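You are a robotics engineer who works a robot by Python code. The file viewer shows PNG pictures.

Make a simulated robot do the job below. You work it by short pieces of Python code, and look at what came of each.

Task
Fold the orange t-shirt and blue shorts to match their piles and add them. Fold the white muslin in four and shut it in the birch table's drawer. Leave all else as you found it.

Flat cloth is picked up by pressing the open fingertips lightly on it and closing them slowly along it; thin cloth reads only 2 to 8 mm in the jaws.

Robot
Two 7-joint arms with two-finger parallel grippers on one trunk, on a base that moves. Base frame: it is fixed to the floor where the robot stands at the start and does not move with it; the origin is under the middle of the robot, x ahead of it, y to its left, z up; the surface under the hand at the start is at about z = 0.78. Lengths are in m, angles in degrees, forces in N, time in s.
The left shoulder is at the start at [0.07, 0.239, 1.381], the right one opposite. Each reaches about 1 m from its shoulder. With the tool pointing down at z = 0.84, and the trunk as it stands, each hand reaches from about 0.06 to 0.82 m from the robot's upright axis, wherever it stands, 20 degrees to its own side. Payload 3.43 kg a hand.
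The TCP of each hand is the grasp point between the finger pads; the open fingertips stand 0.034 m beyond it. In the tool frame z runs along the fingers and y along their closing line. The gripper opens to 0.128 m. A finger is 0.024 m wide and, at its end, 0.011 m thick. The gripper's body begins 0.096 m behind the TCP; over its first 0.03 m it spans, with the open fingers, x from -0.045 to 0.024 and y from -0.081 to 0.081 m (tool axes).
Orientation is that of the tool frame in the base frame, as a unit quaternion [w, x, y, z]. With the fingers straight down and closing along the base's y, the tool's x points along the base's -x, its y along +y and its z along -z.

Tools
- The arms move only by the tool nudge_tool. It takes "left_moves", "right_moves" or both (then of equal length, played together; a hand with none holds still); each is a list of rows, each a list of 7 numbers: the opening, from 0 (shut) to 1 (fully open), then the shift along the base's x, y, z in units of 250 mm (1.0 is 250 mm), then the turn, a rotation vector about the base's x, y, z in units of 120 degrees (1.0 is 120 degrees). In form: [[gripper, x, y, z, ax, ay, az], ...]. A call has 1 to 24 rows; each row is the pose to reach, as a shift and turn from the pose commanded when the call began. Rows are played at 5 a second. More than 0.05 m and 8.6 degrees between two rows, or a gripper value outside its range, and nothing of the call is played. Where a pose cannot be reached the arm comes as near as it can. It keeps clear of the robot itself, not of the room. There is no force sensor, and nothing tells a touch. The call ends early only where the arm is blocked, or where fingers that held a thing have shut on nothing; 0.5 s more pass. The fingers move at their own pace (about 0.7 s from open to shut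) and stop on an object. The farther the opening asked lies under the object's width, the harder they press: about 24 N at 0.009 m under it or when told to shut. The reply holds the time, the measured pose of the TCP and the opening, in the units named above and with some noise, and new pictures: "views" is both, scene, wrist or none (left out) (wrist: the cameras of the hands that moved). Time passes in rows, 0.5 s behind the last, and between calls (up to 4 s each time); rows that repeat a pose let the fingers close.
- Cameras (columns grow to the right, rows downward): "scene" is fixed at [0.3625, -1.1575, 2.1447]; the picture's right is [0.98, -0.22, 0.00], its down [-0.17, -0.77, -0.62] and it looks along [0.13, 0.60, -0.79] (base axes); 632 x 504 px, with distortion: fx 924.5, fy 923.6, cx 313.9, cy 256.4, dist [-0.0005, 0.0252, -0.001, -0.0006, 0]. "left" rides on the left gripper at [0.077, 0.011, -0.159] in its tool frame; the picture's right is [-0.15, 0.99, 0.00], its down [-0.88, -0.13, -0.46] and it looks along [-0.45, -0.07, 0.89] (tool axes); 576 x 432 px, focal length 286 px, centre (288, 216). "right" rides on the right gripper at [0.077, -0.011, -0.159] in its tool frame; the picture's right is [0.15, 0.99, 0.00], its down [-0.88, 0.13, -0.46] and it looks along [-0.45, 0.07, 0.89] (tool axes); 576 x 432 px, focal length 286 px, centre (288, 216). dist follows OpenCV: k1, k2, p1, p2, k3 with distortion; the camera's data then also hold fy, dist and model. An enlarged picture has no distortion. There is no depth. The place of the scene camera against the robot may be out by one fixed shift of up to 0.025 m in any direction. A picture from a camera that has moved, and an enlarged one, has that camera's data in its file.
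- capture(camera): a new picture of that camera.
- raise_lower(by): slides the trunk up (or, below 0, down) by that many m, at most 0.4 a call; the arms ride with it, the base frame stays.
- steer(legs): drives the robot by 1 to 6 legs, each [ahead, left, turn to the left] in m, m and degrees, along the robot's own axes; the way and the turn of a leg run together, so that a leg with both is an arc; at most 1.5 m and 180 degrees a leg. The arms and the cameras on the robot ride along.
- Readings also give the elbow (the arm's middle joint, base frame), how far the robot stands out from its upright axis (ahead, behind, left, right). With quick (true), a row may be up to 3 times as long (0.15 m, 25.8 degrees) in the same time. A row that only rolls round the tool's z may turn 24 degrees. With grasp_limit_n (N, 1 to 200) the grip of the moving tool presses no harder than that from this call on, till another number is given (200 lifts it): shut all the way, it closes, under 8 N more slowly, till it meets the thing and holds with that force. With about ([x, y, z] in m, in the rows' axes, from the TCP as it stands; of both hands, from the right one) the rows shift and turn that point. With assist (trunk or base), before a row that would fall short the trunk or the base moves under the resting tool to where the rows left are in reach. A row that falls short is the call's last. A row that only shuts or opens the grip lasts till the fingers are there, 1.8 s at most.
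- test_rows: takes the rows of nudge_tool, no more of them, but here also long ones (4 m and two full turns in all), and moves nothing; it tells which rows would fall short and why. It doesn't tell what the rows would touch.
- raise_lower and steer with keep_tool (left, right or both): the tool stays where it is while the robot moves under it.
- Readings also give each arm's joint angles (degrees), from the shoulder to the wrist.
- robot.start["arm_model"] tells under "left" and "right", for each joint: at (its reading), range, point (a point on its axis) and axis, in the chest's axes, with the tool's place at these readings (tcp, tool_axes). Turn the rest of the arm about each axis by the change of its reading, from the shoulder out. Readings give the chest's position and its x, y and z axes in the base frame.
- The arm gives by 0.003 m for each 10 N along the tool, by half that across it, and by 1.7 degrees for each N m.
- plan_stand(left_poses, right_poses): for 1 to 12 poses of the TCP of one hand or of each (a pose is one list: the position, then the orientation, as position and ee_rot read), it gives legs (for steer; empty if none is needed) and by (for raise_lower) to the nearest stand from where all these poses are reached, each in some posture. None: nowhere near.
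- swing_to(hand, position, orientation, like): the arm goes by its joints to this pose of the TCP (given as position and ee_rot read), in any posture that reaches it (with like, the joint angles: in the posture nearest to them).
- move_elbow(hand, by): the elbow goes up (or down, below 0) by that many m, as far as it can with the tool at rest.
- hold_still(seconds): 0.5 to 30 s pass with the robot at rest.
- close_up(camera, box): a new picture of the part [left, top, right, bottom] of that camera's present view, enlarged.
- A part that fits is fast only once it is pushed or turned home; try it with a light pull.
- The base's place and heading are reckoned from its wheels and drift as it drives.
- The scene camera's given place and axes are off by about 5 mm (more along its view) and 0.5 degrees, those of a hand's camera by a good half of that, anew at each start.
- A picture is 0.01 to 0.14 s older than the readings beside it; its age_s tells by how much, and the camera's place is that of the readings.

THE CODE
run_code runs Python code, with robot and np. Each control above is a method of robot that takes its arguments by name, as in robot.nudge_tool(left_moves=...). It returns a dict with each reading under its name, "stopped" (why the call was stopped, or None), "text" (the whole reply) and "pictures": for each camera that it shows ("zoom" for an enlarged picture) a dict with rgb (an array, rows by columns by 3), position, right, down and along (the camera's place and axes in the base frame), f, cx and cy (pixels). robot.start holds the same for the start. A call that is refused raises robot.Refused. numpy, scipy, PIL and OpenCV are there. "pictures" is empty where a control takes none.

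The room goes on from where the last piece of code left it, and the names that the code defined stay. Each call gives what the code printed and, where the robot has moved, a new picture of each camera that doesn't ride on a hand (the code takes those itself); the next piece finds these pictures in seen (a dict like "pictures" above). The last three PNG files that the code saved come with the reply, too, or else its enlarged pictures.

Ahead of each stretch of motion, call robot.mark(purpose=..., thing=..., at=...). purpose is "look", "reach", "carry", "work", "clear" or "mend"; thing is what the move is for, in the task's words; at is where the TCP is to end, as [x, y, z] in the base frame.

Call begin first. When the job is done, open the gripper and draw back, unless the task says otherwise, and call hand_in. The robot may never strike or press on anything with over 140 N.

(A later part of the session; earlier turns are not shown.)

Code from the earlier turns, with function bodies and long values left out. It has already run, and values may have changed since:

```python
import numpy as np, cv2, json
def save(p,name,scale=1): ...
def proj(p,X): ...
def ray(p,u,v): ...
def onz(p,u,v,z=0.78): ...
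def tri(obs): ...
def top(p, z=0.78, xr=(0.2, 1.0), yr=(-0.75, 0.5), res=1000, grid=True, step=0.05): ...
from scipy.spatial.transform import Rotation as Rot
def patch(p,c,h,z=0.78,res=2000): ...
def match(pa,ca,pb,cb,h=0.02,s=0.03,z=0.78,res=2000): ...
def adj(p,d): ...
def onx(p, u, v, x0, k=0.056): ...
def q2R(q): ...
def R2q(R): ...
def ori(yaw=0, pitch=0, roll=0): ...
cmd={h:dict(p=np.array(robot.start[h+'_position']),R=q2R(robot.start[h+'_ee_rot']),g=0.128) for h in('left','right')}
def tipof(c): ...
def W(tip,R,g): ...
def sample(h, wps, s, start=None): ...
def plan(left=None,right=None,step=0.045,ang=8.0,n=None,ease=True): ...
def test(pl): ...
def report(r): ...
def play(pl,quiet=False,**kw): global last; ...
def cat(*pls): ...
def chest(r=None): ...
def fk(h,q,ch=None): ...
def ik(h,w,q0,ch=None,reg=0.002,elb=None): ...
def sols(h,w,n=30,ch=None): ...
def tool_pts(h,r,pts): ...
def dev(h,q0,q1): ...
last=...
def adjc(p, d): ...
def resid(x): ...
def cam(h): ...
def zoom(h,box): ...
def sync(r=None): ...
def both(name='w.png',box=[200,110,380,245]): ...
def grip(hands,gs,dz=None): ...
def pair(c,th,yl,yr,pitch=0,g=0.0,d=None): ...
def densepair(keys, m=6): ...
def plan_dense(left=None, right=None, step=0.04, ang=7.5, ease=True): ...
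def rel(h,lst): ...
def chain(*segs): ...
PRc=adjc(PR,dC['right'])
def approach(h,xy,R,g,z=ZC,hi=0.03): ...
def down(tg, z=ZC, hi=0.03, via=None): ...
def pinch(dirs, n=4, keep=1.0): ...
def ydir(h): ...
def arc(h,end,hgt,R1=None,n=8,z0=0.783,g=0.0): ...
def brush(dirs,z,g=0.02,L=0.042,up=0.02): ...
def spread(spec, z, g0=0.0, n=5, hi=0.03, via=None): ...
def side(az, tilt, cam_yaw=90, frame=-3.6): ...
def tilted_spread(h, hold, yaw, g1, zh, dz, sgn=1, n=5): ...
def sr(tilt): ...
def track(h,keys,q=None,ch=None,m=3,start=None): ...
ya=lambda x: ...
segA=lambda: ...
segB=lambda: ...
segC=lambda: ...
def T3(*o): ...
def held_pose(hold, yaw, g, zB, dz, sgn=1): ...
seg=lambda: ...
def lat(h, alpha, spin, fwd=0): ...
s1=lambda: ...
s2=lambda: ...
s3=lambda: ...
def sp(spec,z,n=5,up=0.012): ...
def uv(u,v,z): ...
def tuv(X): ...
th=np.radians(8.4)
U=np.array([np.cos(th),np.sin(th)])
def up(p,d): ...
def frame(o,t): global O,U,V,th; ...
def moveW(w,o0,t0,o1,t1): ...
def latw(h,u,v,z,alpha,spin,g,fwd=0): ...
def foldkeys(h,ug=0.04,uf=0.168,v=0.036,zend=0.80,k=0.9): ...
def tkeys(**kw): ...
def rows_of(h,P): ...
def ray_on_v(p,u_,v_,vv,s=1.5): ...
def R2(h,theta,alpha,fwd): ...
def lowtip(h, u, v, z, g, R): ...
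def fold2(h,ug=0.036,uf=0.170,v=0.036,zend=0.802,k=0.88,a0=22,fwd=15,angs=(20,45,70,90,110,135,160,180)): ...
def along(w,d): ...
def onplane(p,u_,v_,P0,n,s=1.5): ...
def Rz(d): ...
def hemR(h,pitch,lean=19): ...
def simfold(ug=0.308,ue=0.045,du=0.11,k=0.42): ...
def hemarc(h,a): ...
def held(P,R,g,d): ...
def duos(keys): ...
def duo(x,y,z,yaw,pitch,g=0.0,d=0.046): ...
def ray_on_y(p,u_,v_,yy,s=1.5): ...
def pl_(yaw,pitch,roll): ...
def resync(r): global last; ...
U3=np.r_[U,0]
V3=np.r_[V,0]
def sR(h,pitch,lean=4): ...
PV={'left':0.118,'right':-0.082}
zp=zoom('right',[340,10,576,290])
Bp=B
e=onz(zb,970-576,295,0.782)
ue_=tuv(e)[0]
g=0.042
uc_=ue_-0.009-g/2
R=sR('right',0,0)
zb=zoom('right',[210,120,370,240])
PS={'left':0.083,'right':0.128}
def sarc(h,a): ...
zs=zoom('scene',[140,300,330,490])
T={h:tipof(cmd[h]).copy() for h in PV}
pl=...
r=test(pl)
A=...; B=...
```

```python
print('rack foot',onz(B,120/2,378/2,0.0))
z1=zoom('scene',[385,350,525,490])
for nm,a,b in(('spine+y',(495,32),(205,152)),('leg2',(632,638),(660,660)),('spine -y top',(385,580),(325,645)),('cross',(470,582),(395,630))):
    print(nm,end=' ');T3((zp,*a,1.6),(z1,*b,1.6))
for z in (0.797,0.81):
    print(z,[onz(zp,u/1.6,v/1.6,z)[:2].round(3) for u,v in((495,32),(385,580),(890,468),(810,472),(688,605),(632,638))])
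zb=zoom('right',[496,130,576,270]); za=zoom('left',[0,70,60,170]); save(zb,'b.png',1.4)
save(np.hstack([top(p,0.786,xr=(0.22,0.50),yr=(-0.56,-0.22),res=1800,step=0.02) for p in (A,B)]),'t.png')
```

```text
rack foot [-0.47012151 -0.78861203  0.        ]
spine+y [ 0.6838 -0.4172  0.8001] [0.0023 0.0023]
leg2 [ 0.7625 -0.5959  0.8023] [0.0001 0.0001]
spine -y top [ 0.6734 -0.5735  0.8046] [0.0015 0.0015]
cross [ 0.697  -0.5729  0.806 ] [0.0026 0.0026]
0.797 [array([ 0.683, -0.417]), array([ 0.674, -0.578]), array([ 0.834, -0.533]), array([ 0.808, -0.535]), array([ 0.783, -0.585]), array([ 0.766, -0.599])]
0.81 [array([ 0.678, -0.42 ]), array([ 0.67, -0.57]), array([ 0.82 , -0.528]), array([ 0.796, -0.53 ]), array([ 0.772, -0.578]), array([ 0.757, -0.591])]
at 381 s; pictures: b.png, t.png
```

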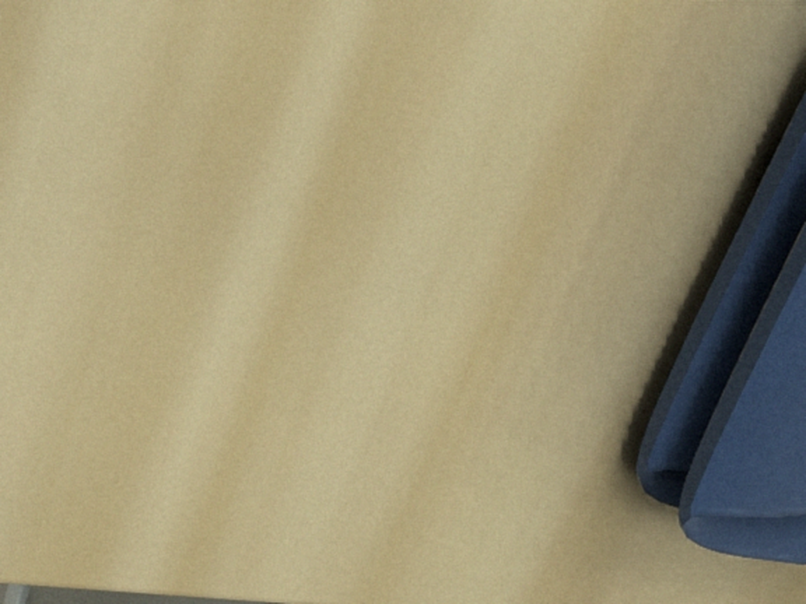

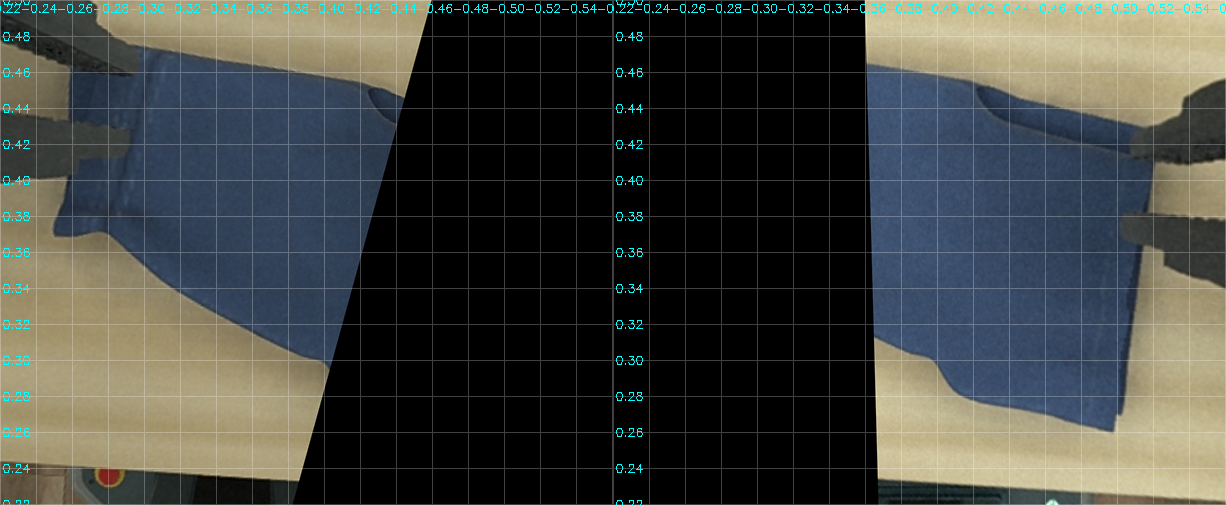

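```python
def wR(roll,yaw=-180): return Rot.from_rotvec([0,0,th])*ori(yaw,0,roll)
UW=-0.062; VN=0.126
def oneR(yaw,pitch,lean): return Rz(yaw)*Rot.from_rotvec([0,-np.radians(pitch),0])*ori(-90,0,lean)
K=[W(uv(UW,0.02,0.87),wR(0,-135),0.04),held(uv(UW,VN,0.82),wR(-7),0.046,V3),held(uv(UW,VN,0.785),wR(-14),0.01,V3),W(uv(UW,VN+0.06,0.80),wR(-10),0),W(uv(UW,0.06,0.89),wR(20),0),W(uv(UW,-0.055,0.805),wR(45),0),W(uv(UW,-0.055,0.86),wR(30),0),
   W(uv(-0.085,0.06,0.79),oneR(-96.8,-15,10),0),W(uv(-0.085,0.05,0.95),oneR(-80,0,10),0),W([0.55,-0.45,0.96],oneR(-35,25,18),0),W([0.68,-0.49,0.96],oneR(-8,55,20),0),W([0.81,-0.5,0.95],oneR(-4,70,20),0),W([0.75,-0.497,0.89],oneR(-4,66,20),0),W([0.695,-0.495,0.83],oneR(-4,55,20),0)]
KL=[W([0.46,-0.12,0.90],ori(60,0,-15),0.02)]*len(K)
tkeys(right=K,left=KL); q=track('right',K)
```

```text
right hand would fall short: row 11, 12, 13, 14 (row 11: joint 5 at its end (1 is at the shoulder); short by 0.061 m and 20.0 degrees; another posture of the arm reaches the last pose; with assist the robot looks for a place from which the rows are in reach)
r [ 0.4  -0.4   0.87] [  31.   22.  -59.  118. -139.  111.   32.] 0.0 elb [ 0.28 -0.69  1.04] wr [ 0.4  -0.4   1.14] d 0.46
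r [ 0.42 -0.27  0.82] [  29.   -1.  -60.   93. -157.  114.   71.] 0.0 elb [ 0.27 -0.53  1.01] wr [ 0.42 -0.24  1.09] d 0.58
r [ 0.42 -0.29  0.78] [  29.   -1.  -63.   86. -159.  114.   71.] 0.0 elb [ 0.27 -0.52  1.01] wr [ 0.42 -0.22  1.05] d 0.61
r [ 0.42 -0.23  0.8 ] [  30.   -6.  -62.   83. -159.  112.   71.] 0.0 elb [ 0.28 -0.48  1.02] wr [ 0.43 -0.19  1.07] d 0.62
r [ 0.41 -0.36  0.89] [  18.   19.  -40.  122. -139.  102.   64.] 0.0 elb [ 0.2  -0.68  1.  ] wr [ 0.4  -0.45  1.14] d 0.44
r [ 0.39 -0.47  0.8 ] [  -3.   34.  -20.  107. -110.   69.   25.] 0.0 elb [ 0.06 -0.79  1.02] wr [ 0.37 -0.66  1.  ] d 0.51
r [ 0.39 -0.47  0.86] [   4.   34.  -24.  121. -124.   85.   47.] 0.0 elb [ 0.1  -0.79  1.02] wr [ 0.38 -0.61  1.09] d 0.44
r [ 0.38 -0.35  0.79] [   6.   18.  -45.  117. -163.   90.   60.] 0.0 elb [ 0.12 -0.67  0.97] wr [ 0.33 -0.42  1.05] d 0.46
r [ 0.38 -0.36  0.95] [  43.   21.  -72.  132. -137.  114.   80.] 0.0 elb [ 0.34 -0.69  1.09] wr [ 0.34 -0.37  1.22] d 0.38
r [ 0.55 -0.45  0.96] [  60.   37.  -86.  124. -149.   88.   27.] 0.0 elb [ 0.36 -0.79  1.2 ] wr [ 0.41 -0.46  1.19] d 0.42
r [ 0.68 -0.49  0.96] [  10.    6.   -5.  110. -163.   62.  -85.] 1.89 elb [ 0.16 -0.6   0.97] wr [ 0.46 -0.56  1.1 ] d 0.50
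r [ 0.81 -0.5   0.95] [  21.    7.   -8.   82. -152.   33. -101.] 0.0 elb [ 0.23 -0.61  1.  ] wr [ 0.57 -0.58  1.04] d 0.62
r [ 0.75 -0.5   0.89] [  13.    7.   -8.   87. -153.   33. -101.] 0.0 elb [ 0.18 -0.61  0.97] wr [ 0.51 -0.57  0.99] d 0.60
r [ 0.7  -0.5   0.83] [   9.    6.   -6.   89. -155.   42.  -97.] 0.0 elb [ 0.14 -0.61  0.96] wr [ 0.48 -0.57  0.98] d 0.59
at 381 s; pictures: scene
```

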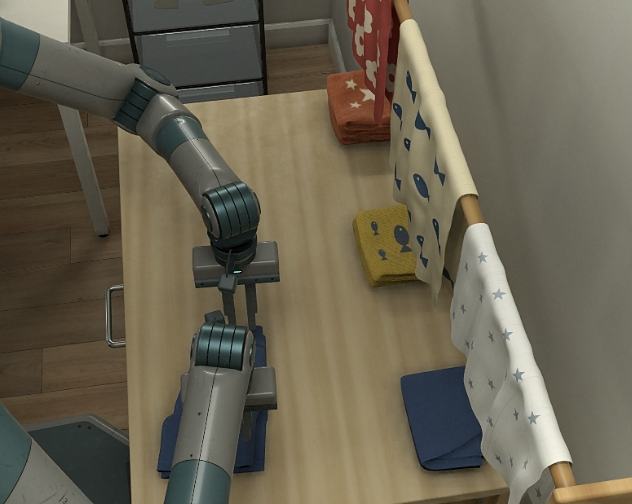

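```python
robot.mark(purpose='reach',thing='blue shorts, waistband',at=uv(UW,0.15,0.82))
pl=plan(right=[W(uv(UW,0.02,0.865),wR(0,-135),0.04),held(uv(UW,VN,0.82),wR(-7),0.046,V3)],left=[W([0.44,-0.17,0.885],ori(50,0,-18),0.03),W([0.41,-0.03,0.88],ori(10,0,-35),0.03)])
r=test(pl)
if 'every row' in r['text']:
    play(pl); B=cam('right'); A=cam('left'); save(B,'r.png',2); save(A,'l.png',2)
    save(top(B,0.787,xr=(0.32,0.52),yr=(-0.38,-0.20),res=3000,step=0.02),'t.png')
```

```text
13 rows: every row is in reach
left tip [ 0.41   -0.0287  0.8794] err mm [ 0.1  1.4 -0.7] deg 0.2 gap 0.0289 elbow [0.154, 0.307, 1.235] q [31.2, 69.1, -63.3, 109.7, -84.3, 50.2, -147.0]
right tip [ 0.4177 -0.2684  0.8175] err mm [-0.2  0.6  0.3] deg 0.2 gap 0.0446 elbow [0.364, -0.571, 1.09] q [46.8, 5.6, -84.0, 94.0, -132.7, 100.3, 91.7]
t 385.0 stopped None chest [-0.017, -0.3199, 1.3811]
at 385 s; pictures: scene, r.png, l.png, t.png
```

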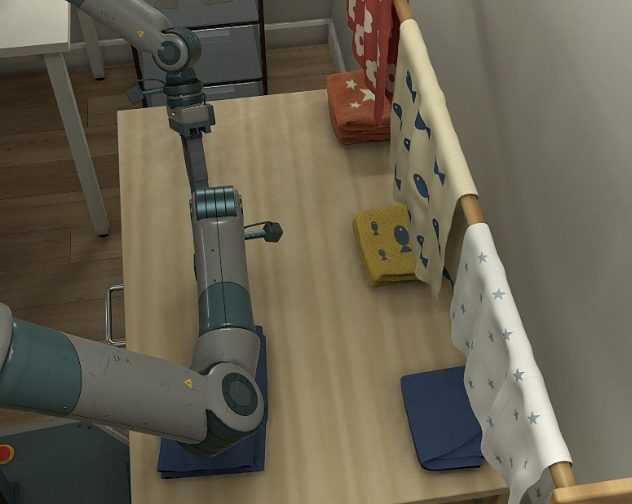

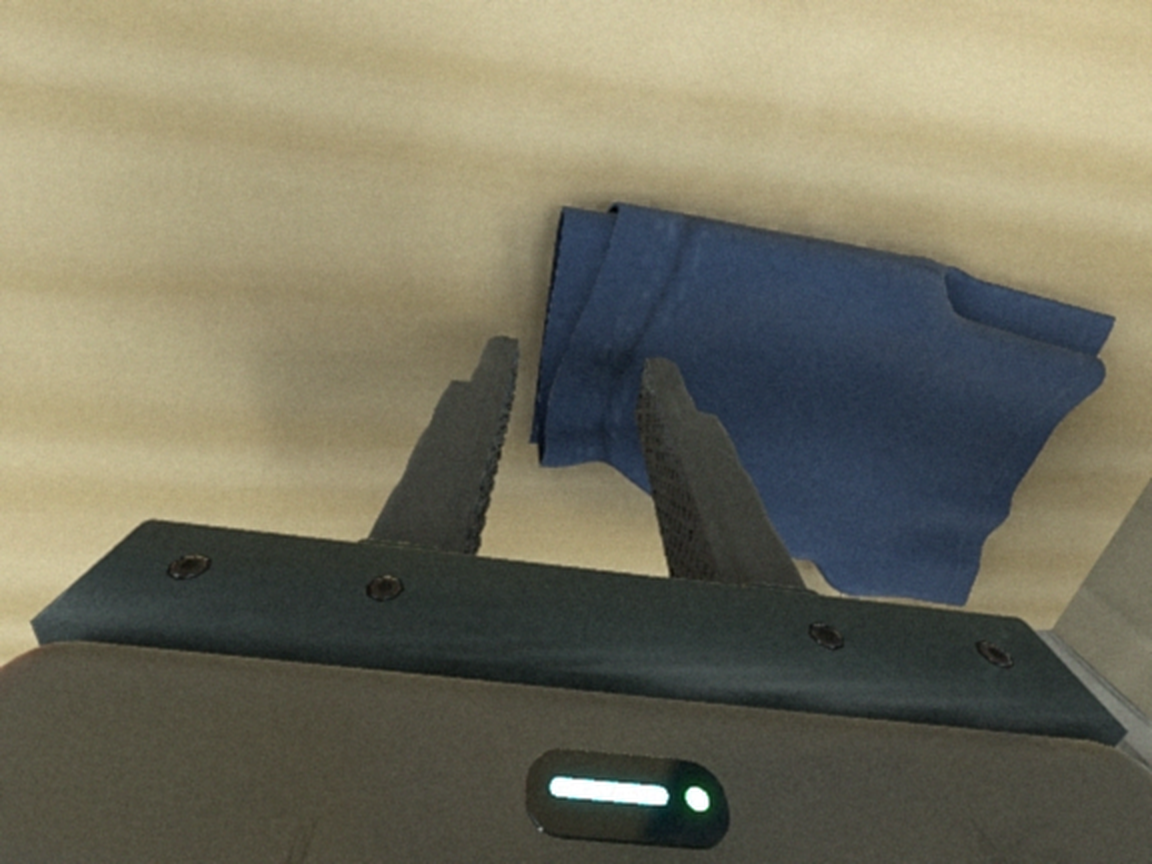

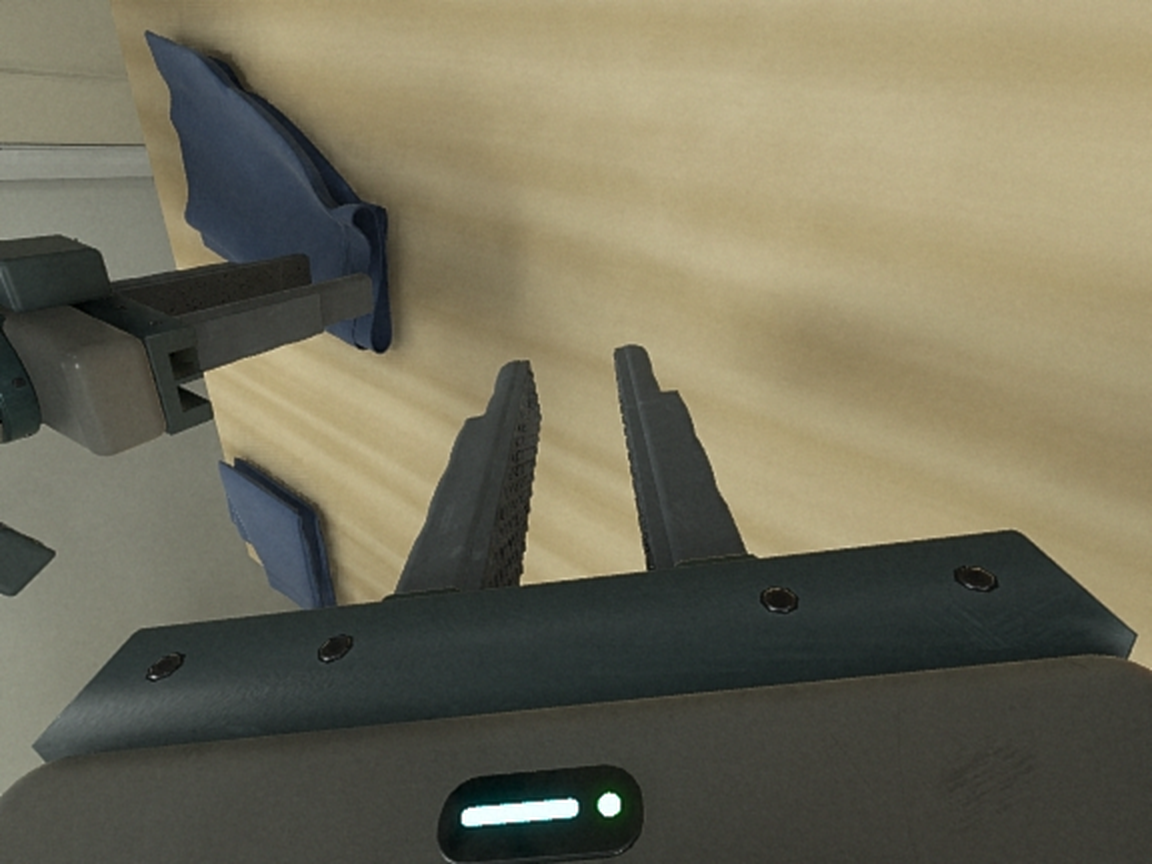

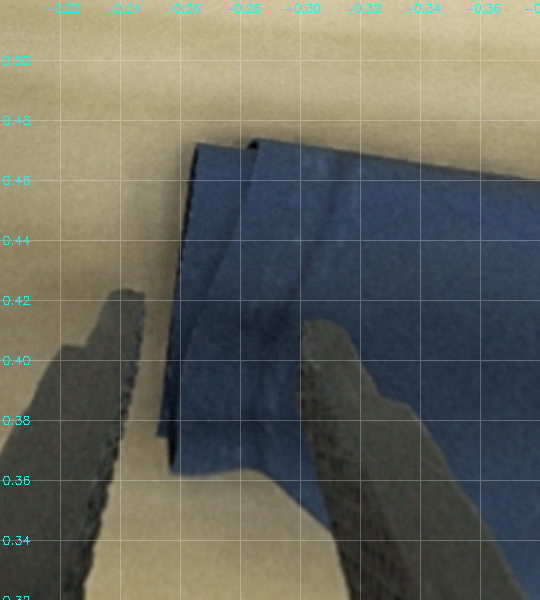

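```python
za=zoom('left',[95,215,185,320]); save(za,'a.png',1.5)
im=top(Bp,0.804,xr=(0.66,0.88),yr=(-0.62,-0.39),res=3000,step=0.02); im2=top(PRc,0.804,xr=(0.66,0.88),yr=(-0.62,-0.39),res=3000,step=0.02)
def bright(im,g=0.6): return (255*(im/255.0)**g).astype(np.uint8)
save(np.hstack([bright(im),bright(im2)]),'t.png')
for k in('z4','z5','z6','zl','zl2','za2','zb2','ac','bc','cc','B0','S1'):
    p=globals()[k]; print(k,np.round(p['position'],2),np.round(p['along'],2),round(p['f']))
```

```text
z4 [ 0.44 -0.04  1.54] [ 0.45 -0.07 -0.89] 1301
z5 [ 0.44 -0.04  1.54] [ 0.45 -0.07 -0.89] 1236
z6 [ 0.3  -0.38  1.58] [ 0.45  0.07 -0.89] 1454
zl [0.39 0.2  1.12] [ 0.4   0.02 -0.92] 1030
zl2 [0.36 0.28 1.06] [ 0.37 -0.14 -0.92] 618
za2 [0.35 0.15 1.05] [ 0.46 -0.36 -0.81] 1267
zb2 [ 0.33 -0.19  1.09] [ 0.45  0.22 -0.86] 1236
ac [ 0.37 -1.15  2.14] [ 0.13  0.6  -0.79] 2249
bc [ 0.44 -0.04  1.54] [ 0.45 -0.06 -0.89] 634
cc [ 0.37 -1.15  2.14] [ 0.13  0.6  -0.79] 1412
B0 [ 0.34 -0.29  1.24] [ 0.45  0.04 -0.89] 286
S1 [ 0.37 -1.15  2.14] [ 0.13  0.6  -0.79] 924
at 385 s; pictures: a.png, t.png
```

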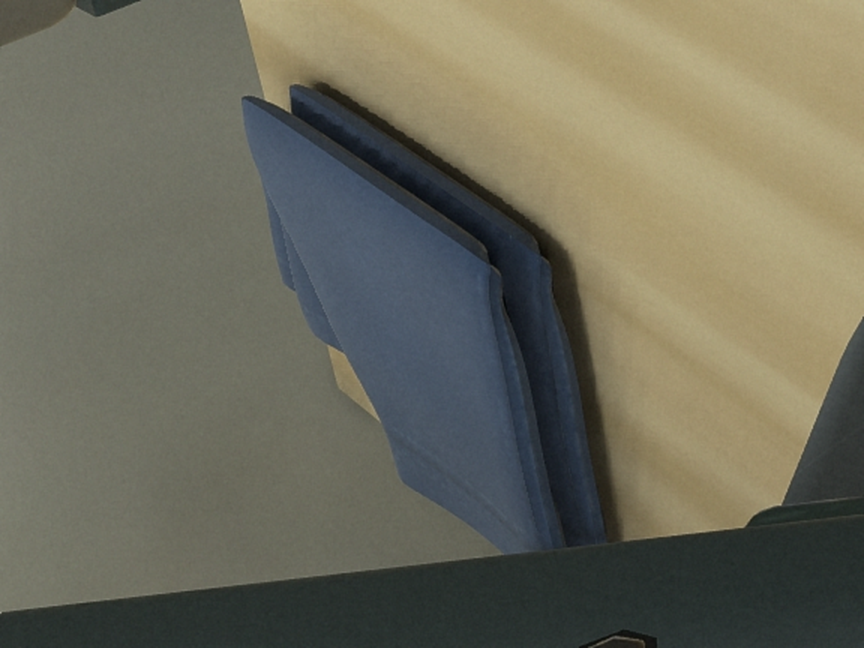

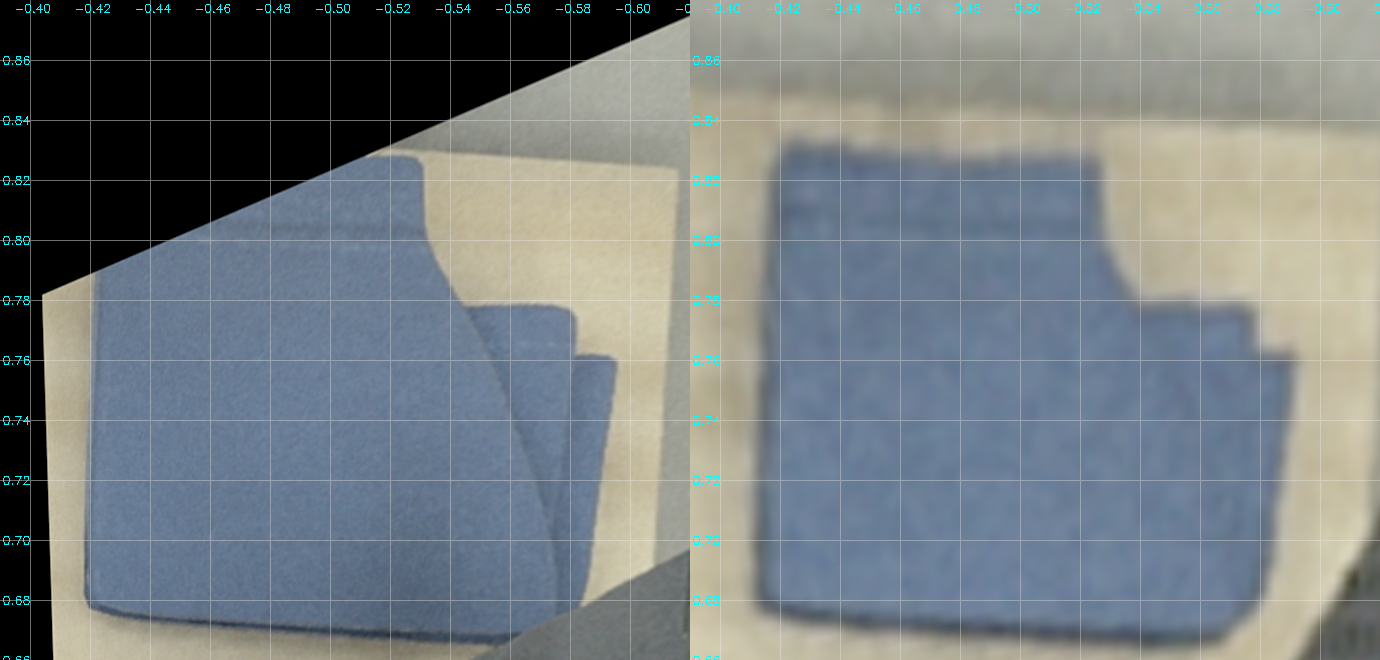

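```python
PV={'left':0.112,'right':-0.078}; EG={'left':-0.124,'right':-0.189}
UN={h:EG[h]+0.034 for h in PV}          # near finger
PS={'left':0.085,'right':0.147}
def sR(h,pitch,lean=7):
    s=1 if h=='left' else -1
    return Rot.from_rotvec([0,0,th])*Rot.from_rotvec([0,-np.radians(pitch),0])*ori(s*90,0,-s*lean)
def hang(uc,zc,ang,pitch):
    # uc,zc: place of the centre seam; the held half points from it at ang (0: +u, 90: up, 180: -u)
    t=np.radians(ang); return {h:W(uv(uc+PS[h]*np.cos(t),PV[h],zc+PS[h]*np.sin(t)),sR(h,pitch),0) for h in PV}
def hangs(keys):
    L_=[hang(*k) for k in keys]; return {h:[k[h] for k in L_] for h in PV}
K1={h:[held(uv(UN[h],PV[h],0.82),sR(h,4),0.044,-U3),held(uv(UN[h],PV[h],0.785),sR(h,4),0.044,-U3)] for h in PV}
kk=[(-0.005,0.79,140,0),(0.0,0.80,95,0),(0.04,0.89,88,4),(0.075,0.975,90,8),(0.05,0.93,92,6),(-0.04,0.85,95,0),(-0.10,0.79,92,0),(-0.10,0.785,45,-5),(-0.10,0.795,0,-14)]
K=hangs(kk); tkeys(**{h:K1[h]+K[h] for h in PV})
for h in PV: track(h,K1[h]+K[h])
```

```text
every row is in reach
l [ 0.36 -0.3   0.82] [  21.   19.  -60.  117. -151.  101.  -29.] 0.0 elb [0.21 0.03 1.  ] wr [ 0.35 -0.26  1.09] d 0.46
l [ 0.36 -0.3   0.78] [  20.   19.  -61.  113. -153.   96.  -30.] 0.0 elb [0.2  0.04 1.  ] wr [ 0.35 -0.26  1.05] d 0.48
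l [ 0.41 -0.3   0.84] [  27.   16.  -56.  112. -143.  105.  -31.] 0.0 elb [0.26 0.01 1.02] wr [ 0.41 -0.27  1.11] d 0.49
l [ 0.47 -0.31  0.88] [  34.   13.  -53.  105. -138.  108.  -33.] 0.0 elb [ 0.3  -0.01  1.04] wr [ 0.47 -0.28  1.15] d 0.52
l [ 0.52 -0.32  0.97] [  43.   11.  -49.  106. -134.  114.  -32.] 0.0 elb [ 0.35 -0.02  1.08] wr [ 0.5  -0.28  1.24] d 0.52
l [ 0.55 -0.32  1.06] [  55.   12.  -52.  107. -125.  114.  -26.] 0.0 elb [ 0.41 -0.02  1.15] wr [ 0.52 -0.28  1.33] d 0.51
l [ 0.52 -0.32  1.01] [  50.   13.  -54.  109. -127.  112.  -25.] 0.0 elb [ 0.39 -0.01  1.12] wr [ 0.5  -0.28  1.28] d 0.50
l [ 0.43 -0.31  0.93] [  39.   17.  -58.  116. -130.  111.  -21.] 0.0 elb [0.33 0.02 1.07] wr [ 0.43 -0.27  1.2 ] d 0.47
l [ 0.37 -0.3   0.87] [  32.   20.  -63.  120. -137.  106.  -20.] 0.0 elb [0.28 0.04 1.04] wr [ 0.38 -0.27  1.14] d 0.45
l [ 0.44 -0.31  0.85] [  36.   17.  -61.  103. -132.  101.  -29.] 0.0 elb [0.31 0.02 1.05] wr [ 0.46 -0.28  1.11] d 0.53
l [ 0.46 -0.31  0.8 ] [  38.   12.  -60.   84. -127.   98.  -39.] 0.0 elb [ 0.32 -0.02  1.05] wr [ 0.53 -0.29  1.06] d 0.62
r [ 0.28 -0.48  0.82] [  57.   42. -118.  135. -151.   72.   24.] 0.0 elb [ 0.32 -0.83  1.19] wr [ 0.25 -0.51  1.09] d 0.36
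r [ 0.28 -0.48  0.78] [  54.   41. -119.  130. -153.   68.   23.] 0.0 elb [ 0.32 -0.82  1.17] wr [ 0.25 -0.51  1.05] d 0.39
r [ 0.34 -0.49  0.88] [  70.   45. -114.  134. -130.   68.   15.] 0.0 elb [ 0.35 -0.84  1.26] wr [ 0.33 -0.52  1.15] d 0.37
r [ 0.44 -0.5   0.95] [  81.   46. -109.  124. -110.   66.   -1.] 0.0 elb [ 0.36 -0.84  1.32] wr [ 0.44 -0.53  1.21] d 0.42
r [ 0.5  -0.51  1.04] [  91.   47. -105.  122. -100.   70.   -6.] 0.0 elb [ 0.36 -0.85  1.38] wr [ 0.48 -0.54  1.3 ] d 0.43
r [ 0.53 -0.51  1.12] [  99.   47. -100.  122.  -94.   75.   -9.] 0.0 elb [ 0.36 -0.85  1.43] wr [ 0.49 -0.54  1.39] d 0.44
r [ 0.5  -0.51  1.08] [  95.   48. -103.  125.  -98.   73.   -5.] 0.0 elb [ 0.36 -0.85  1.4 ] wr [ 0.47 -0.54  1.34] d 0.42
r [ 0.4 -0.5  1. ] [  85.   48. -107.  134. -108.   70.    6.] 0.0 elb [ 0.36 -0.85  1.35] wr [ 0.4  -0.53  1.26] d 0.37
r [ 0.35 -0.49  0.94] [  76.   46. -111.  138. -122.   70.   14.] 0.0 elb [ 0.35 -0.85  1.3 ] wr [ 0.34 -0.52  1.2 ] d 0.35
r [ 0.46 -0.5   0.89] [  76.   43. -109.  113. -105.   62.  -10.] 0.0 elb [ 0.37 -0.83  1.29] wr [ 0.48 -0.54  1.16] d 0.48
r [ 0.5  -0.51  0.8 ] [  68.   35. -107.   86.  -90.   60.  -32.] 0.0 elb [ 0.39 -0.78  1.23] wr [ 0.56 -0.55  1.06] d 0.61
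at 385 s; pictures: scene
```

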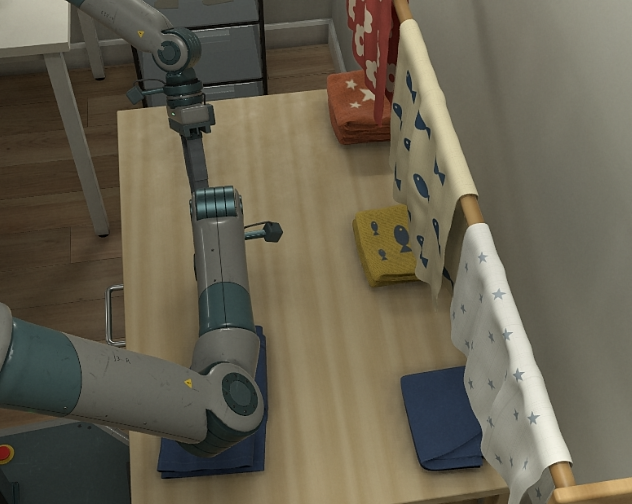

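```python
robot.mark(purpose='mend',thing='blue shorts, turn the fold outside in',at=uv(-0.177,-0.078,0.82))
pl=plan(right=[W(uv(-0.10,0.02,0.85),wR(3,-135),0.044),K1['right'][0]],left=[W([0.385,-0.16,0.865],ori(48,2,-20),0.04),K1['left'][0]])
r=test(pl)
if 'every row' in r['text']:
    play(pl); B=cam('right'); A=cam('left'); za,zb=both(box=[190,110,390,260])
    save(np.hstack([top(A,0.787,xr=(0.28,0.44),yr=(-0.38,-0.22),res=3600,step=0.02),top(B,0.787,xr=(0.22,0.38),yr=(-0.54,-0.38),res=3600,step=0.02)]),'t.png')
```

```text
13 rows: every row is in reach
left tip [ 0.3649 -0.2986  0.8178] err mm [ 0.7  0.9 -0.6] deg 0.3 gap 0.0421 elbow [0.252, 0.057, 1.03] q [28.4, 23.1, -69.4, 118.0, -145.8, 96.1, -20.8]
right tip [ 0.277  -0.4797  0.8182] err mm [-0.1  0.7 -0.2] deg 0.3 gap 0.0446 elbow [0.296, -0.837, 1.162] q [50.2, 43.8, -109.4, 135.3, -150.7, 76.3, 19.0]
t 389.0 stopped None chest [-0.0174, -0.3234, 1.3814]
at 389 s; pictures: scene, w.png, t.png
```

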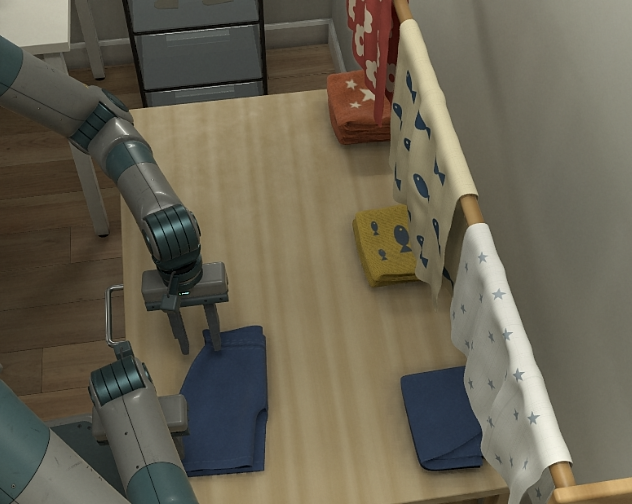

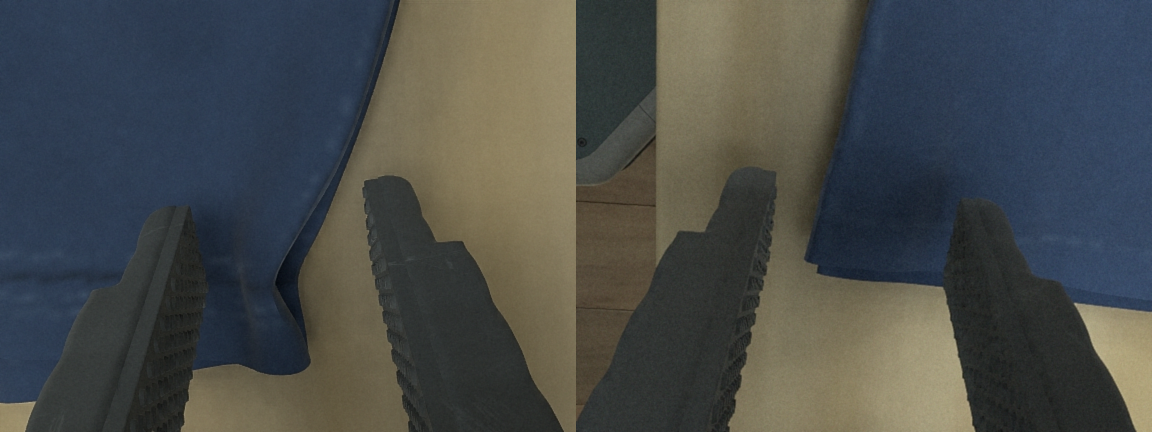

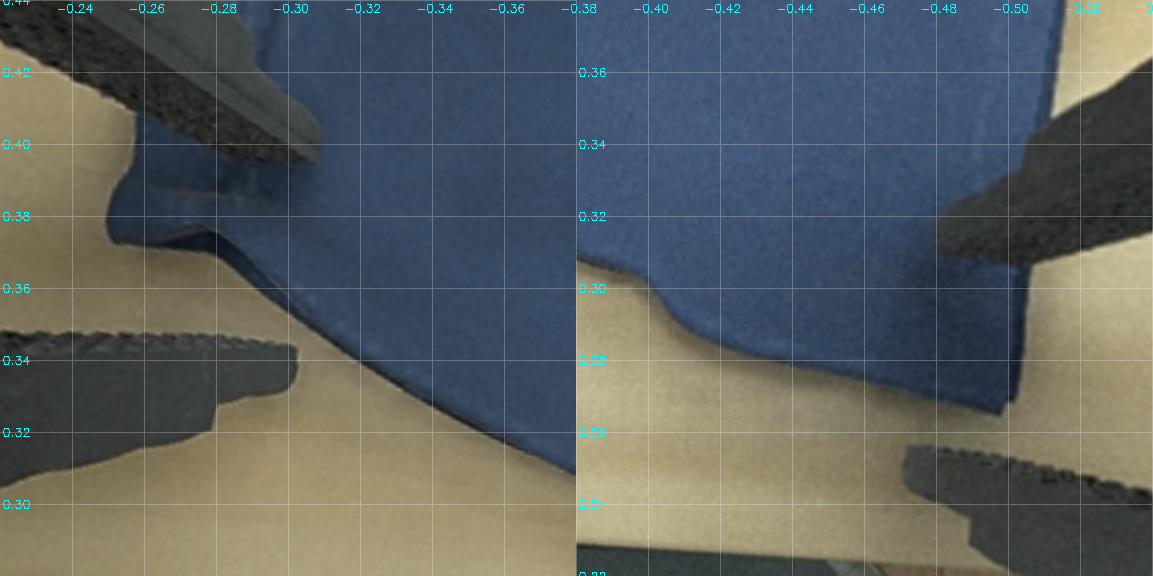

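```python
UN['right']=-0.150
pl={h:[held(uv(UN[h],PV[h],z),sR(h,2.5),0.044,-U3) for z in (0.805,0.795,0.789,0.7855)] for h in PV}
play(pl)
pl={h:[held(uv(UN[h],PV[h],0.7855),sR(h,2.5),g,-U3) for g in (0.037,0.029,0.021,0.013,0.006,0.0)] for h in PV}
play(pl); za,zb=both(box=[190,110,390,260])
if min(last['left_finger_gap'],last['right_finger_gap'])>0.002:
    pl=plan(**{h:[W(tipof(cmd[h])+U3*0.008+[0,0,0.035*PS[h]/0.1],sR(h,2),0)] for h in PV},n=3)
    play(pl); A=cam('left'); B=cam('right'); save(A,'l.png',2); save(B,'r.png',2)
```

```text
left tip [ 0.3648 -0.2983  0.7851] err mm [0.7 1.1 0.5] deg 0.3 gap 0.0421 elbow [0.246, 0.055, 1.025] q [27.4, 22.8, -70.2, 113.1, -146.0, 92.1, -22.8]
right tip [ 0.282  -0.4808  0.7856] err mm [-0.   0.1  1. ] deg 0.3 gap 0.0446 elbow [0.295, -0.833, 1.157] q [49.6, 43.3, -110.5, 129.5, -149.9, 70.8, 17.1]
t 390.2 stopped None chest [-0.0176, -0.3235, 1.3809]
left tip [ 0.385  -0.3014  0.7864] err mm [-0.8  0.8  0.9] deg 0.3 gap 0.003 elbow [0.257, 0.05, 1.03] q [29.0, 22.1, -69.3, 110.3, -144.2, 91.2, -24.1]
right tip [ 0.3031 -0.4832  0.7859] err mm [-0.7  0.6  0.4] deg 0.4 gap 0.0038 elbow [0.303, -0.833, 1.164] q [51.4, 43.2, -109.5, 127.3, -146.5, 69.4, 14.7]
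t 391.8 stopped None chest [-0.0182, -0.3235, 1.3809]
left tip [ 0.3937 -0.3019  0.8151] err mm [-0.1  1.2 -0.2] deg 0.2 gap 0.003 elbow [0.271, 0.048, 1.039] q [31.2, 21.8, -67.9, 112.5, -141.2, 94.8, -23.2]
right tip [ 0.312  -0.4844  0.8372] err mm [0.2 0.3 0.2] deg 0.2 gap 0.0038 elbow [0.315, -0.841, 1.193] q [56.5, 44.7, -108.2, 133.3, -140.9, 73.0, 15.2]
t 393.7 stopped None chest [-0.017, -0.3236, 1.3817]
at 394 s; pictures: scene, w.png, l.png, r.png
```

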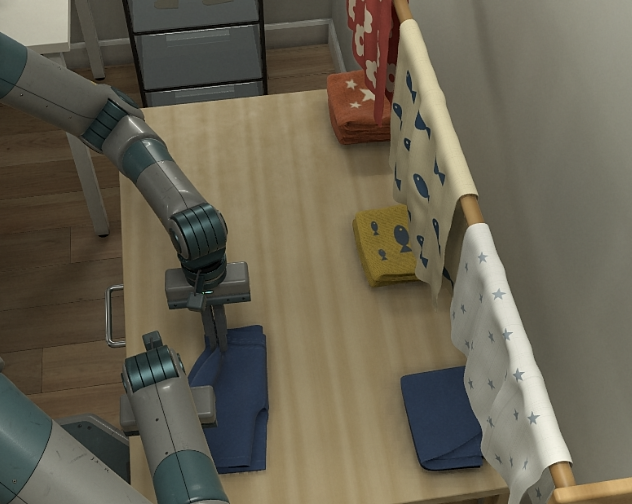

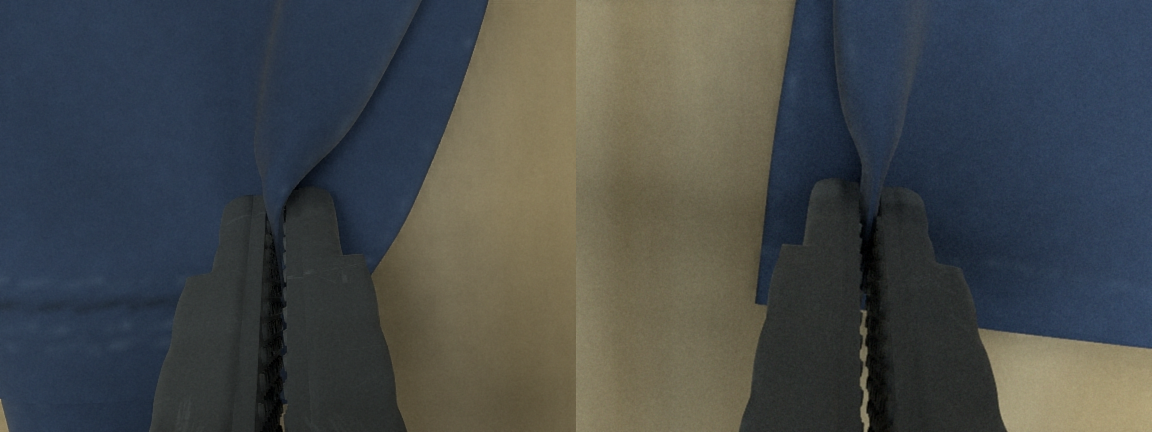

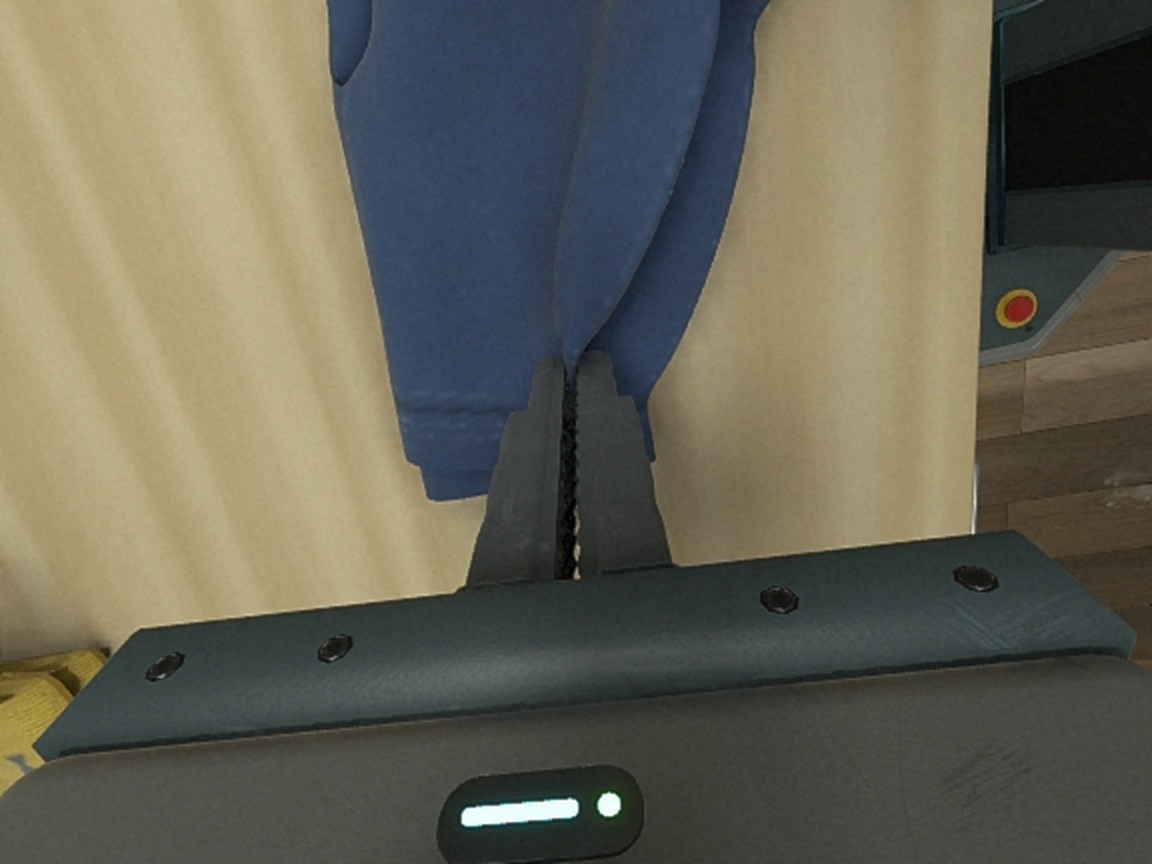

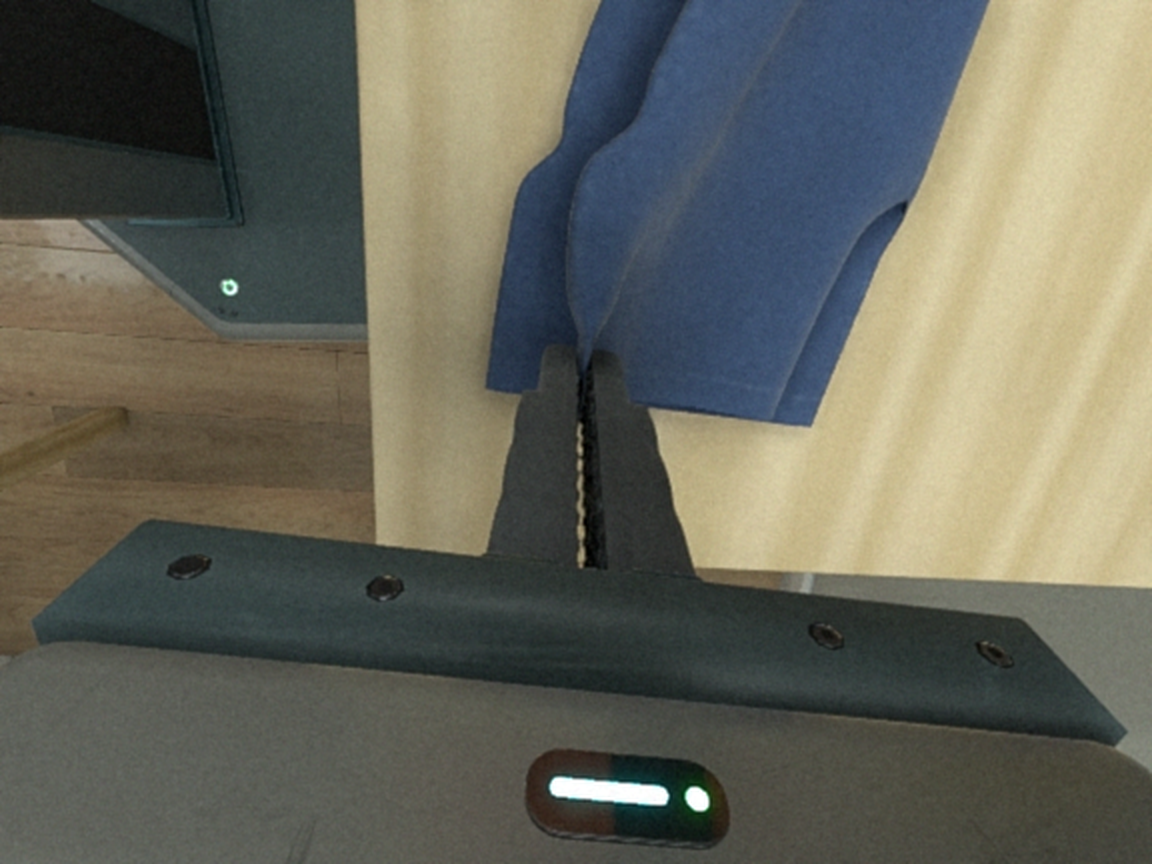

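```python
s=cam('scene'); save(s,'s.png',2)
save(top(s,0.785,(0.2,0.95),(-0.75,0.1),1100),'t.png')
kk=[(-0.005,0.79,140,0),(0.0,0.80,95,0),(0.04,0.89,88,4),(0.075,0.975,90,8),(0.05,0.93,92,6),(-0.04,0.85,95,0),(-0.10,0.79,92,0),(-0.10,0.785,45,-5),(-0.10,0.795,0,-14)]
H=hangs(kk)
for h in H: print(h,[tipof(w).round(3) for w in H[h]])
```

```text
left [array([ 0.406, -0.304,  0.845]), array([ 0.468, -0.312,  0.885]), array([ 0.518, -0.318,  0.975]), array([ 0.55 , -0.322,  1.06 ]), array([ 0.522, -0.318,  1.015]), array([ 0.428, -0.307,  0.935]), array([ 0.373, -0.301,  0.875]), array([ 0.436, -0.308,  0.845]), array([ 0.46 , -0.311,  0.795])]
right [array([ 0.336, -0.488,  0.884]), array([ 0.44 , -0.5  ,  0.946]), array([ 0.498, -0.507,  1.037]), array([ 0.527, -0.51 ,  1.122]), array([ 0.497, -0.507,  1.077]), array([ 0.4  , -0.495,  0.996]), array([ 0.348, -0.489,  0.937]), array([ 0.457, -0.502,  0.889]), array([ 0.499, -0.507,  0.795])]
at 394 s; pictures: s.png, t.png
```

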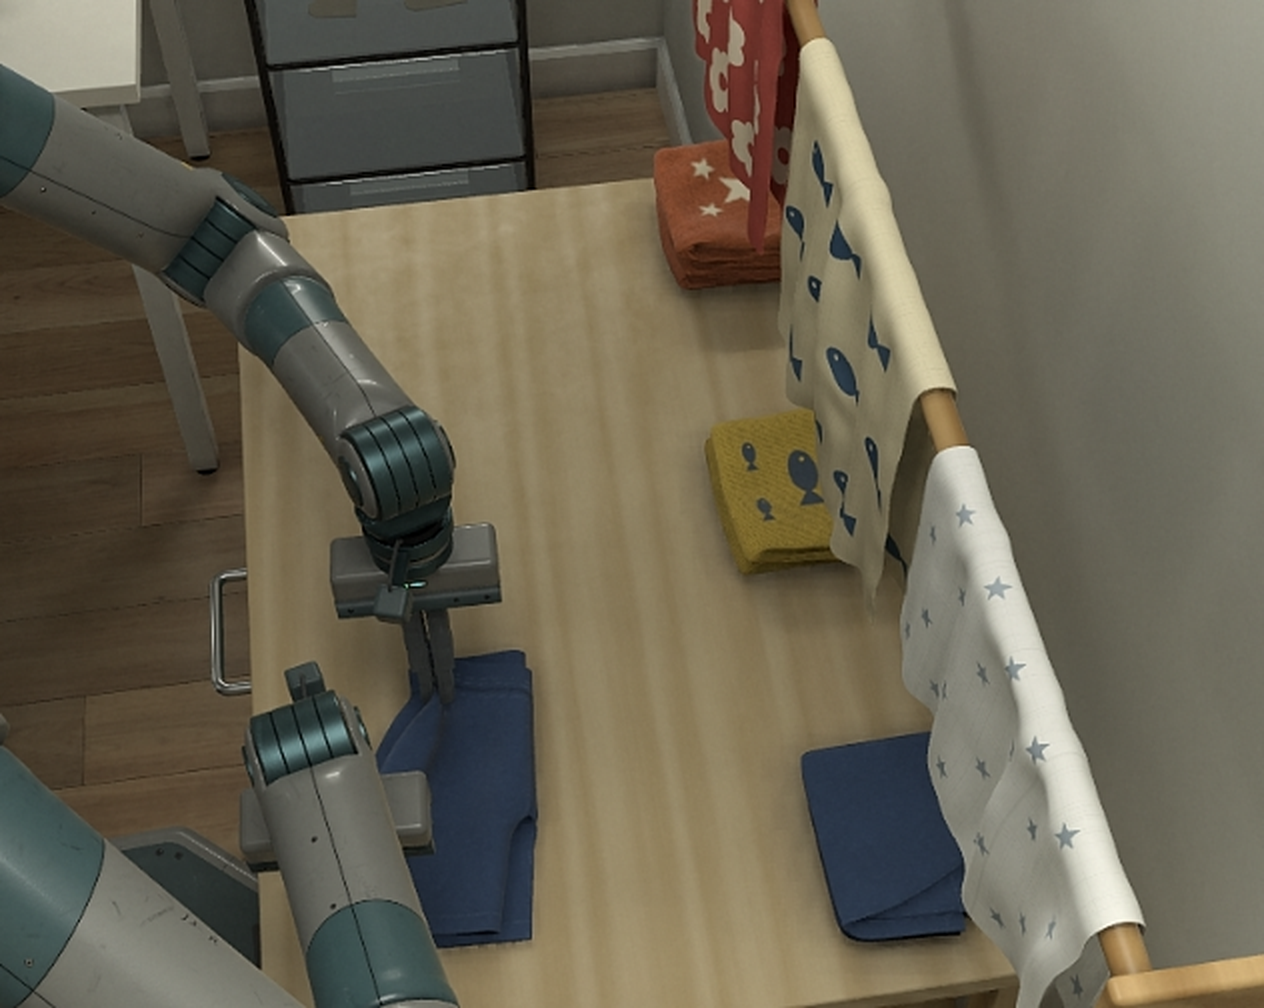

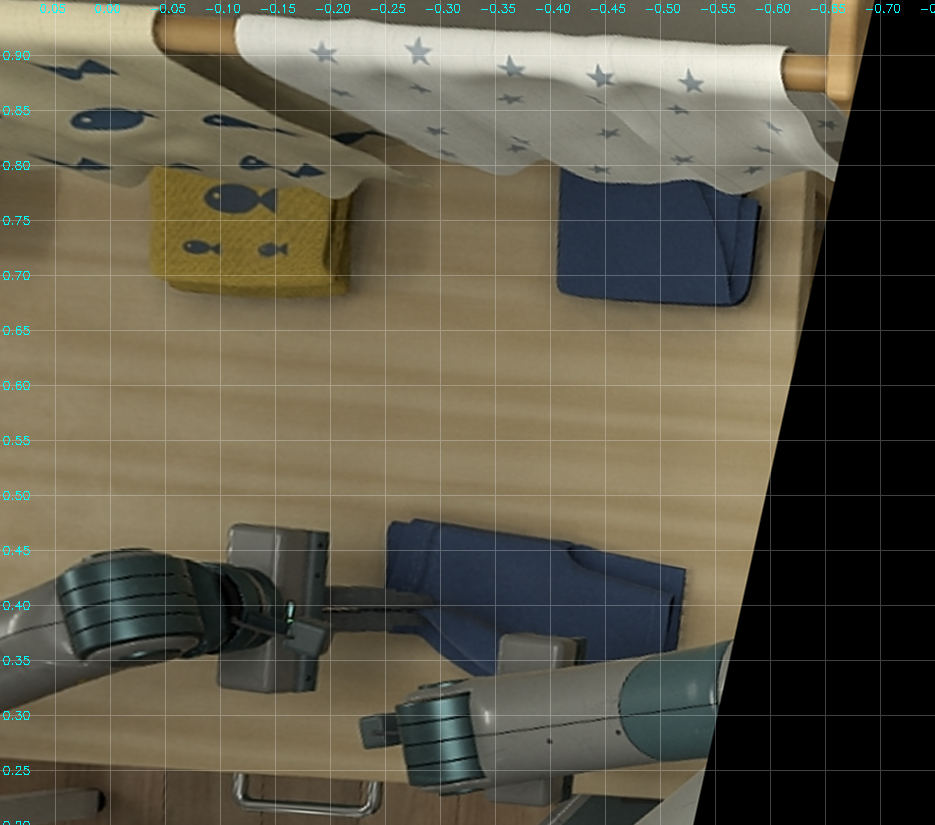

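```python
kk1=[(-0.005,0.79,140,0),(0.0,0.80,95,0),(0.035,0.89,88,4),(0.072,0.978,90,8)]
pl=plan(**hangs(kk1),step=0.035)
r=test(pl)
if 'every row' in r['text']:
    robot.mark(purpose='mend',thing='blue shorts',at=pl['right'][-1]['p'].round(3).tolist())
    r=play(pl)
    s=cam('scene'); save(s,'s.png',2)
    a=cam('left');b=cam('right');save(np.hstack([a['rgb'],b['rgb']]),'w.png',1.3)
```

```text
12 rows: every row is in reach
left tip [ 0.5477 -0.32    1.0622] err mm [ 1.   1.4 -0.8] deg 0.3 gap 0.003 elbow [0.436, 0.037, 1.24] q [68.4, 20.3, -70.4, 108.8, -112.1, 97.9, -16.1]
right tip [ 0.5236 -0.5092  1.1244] err mm [-0.5  0.9 -0.5] deg 0.4 gap 0.0038 elbow [0.364, -0.854, 1.393] q [92.2, 47.1, -90.9, 123.1, -95.6, 82.1, -7.1]
t 397.4 stopped None chest [-0.0153, -0.3238, 1.3815]
at 399 s; pictures: scene, s.png, w.png
```

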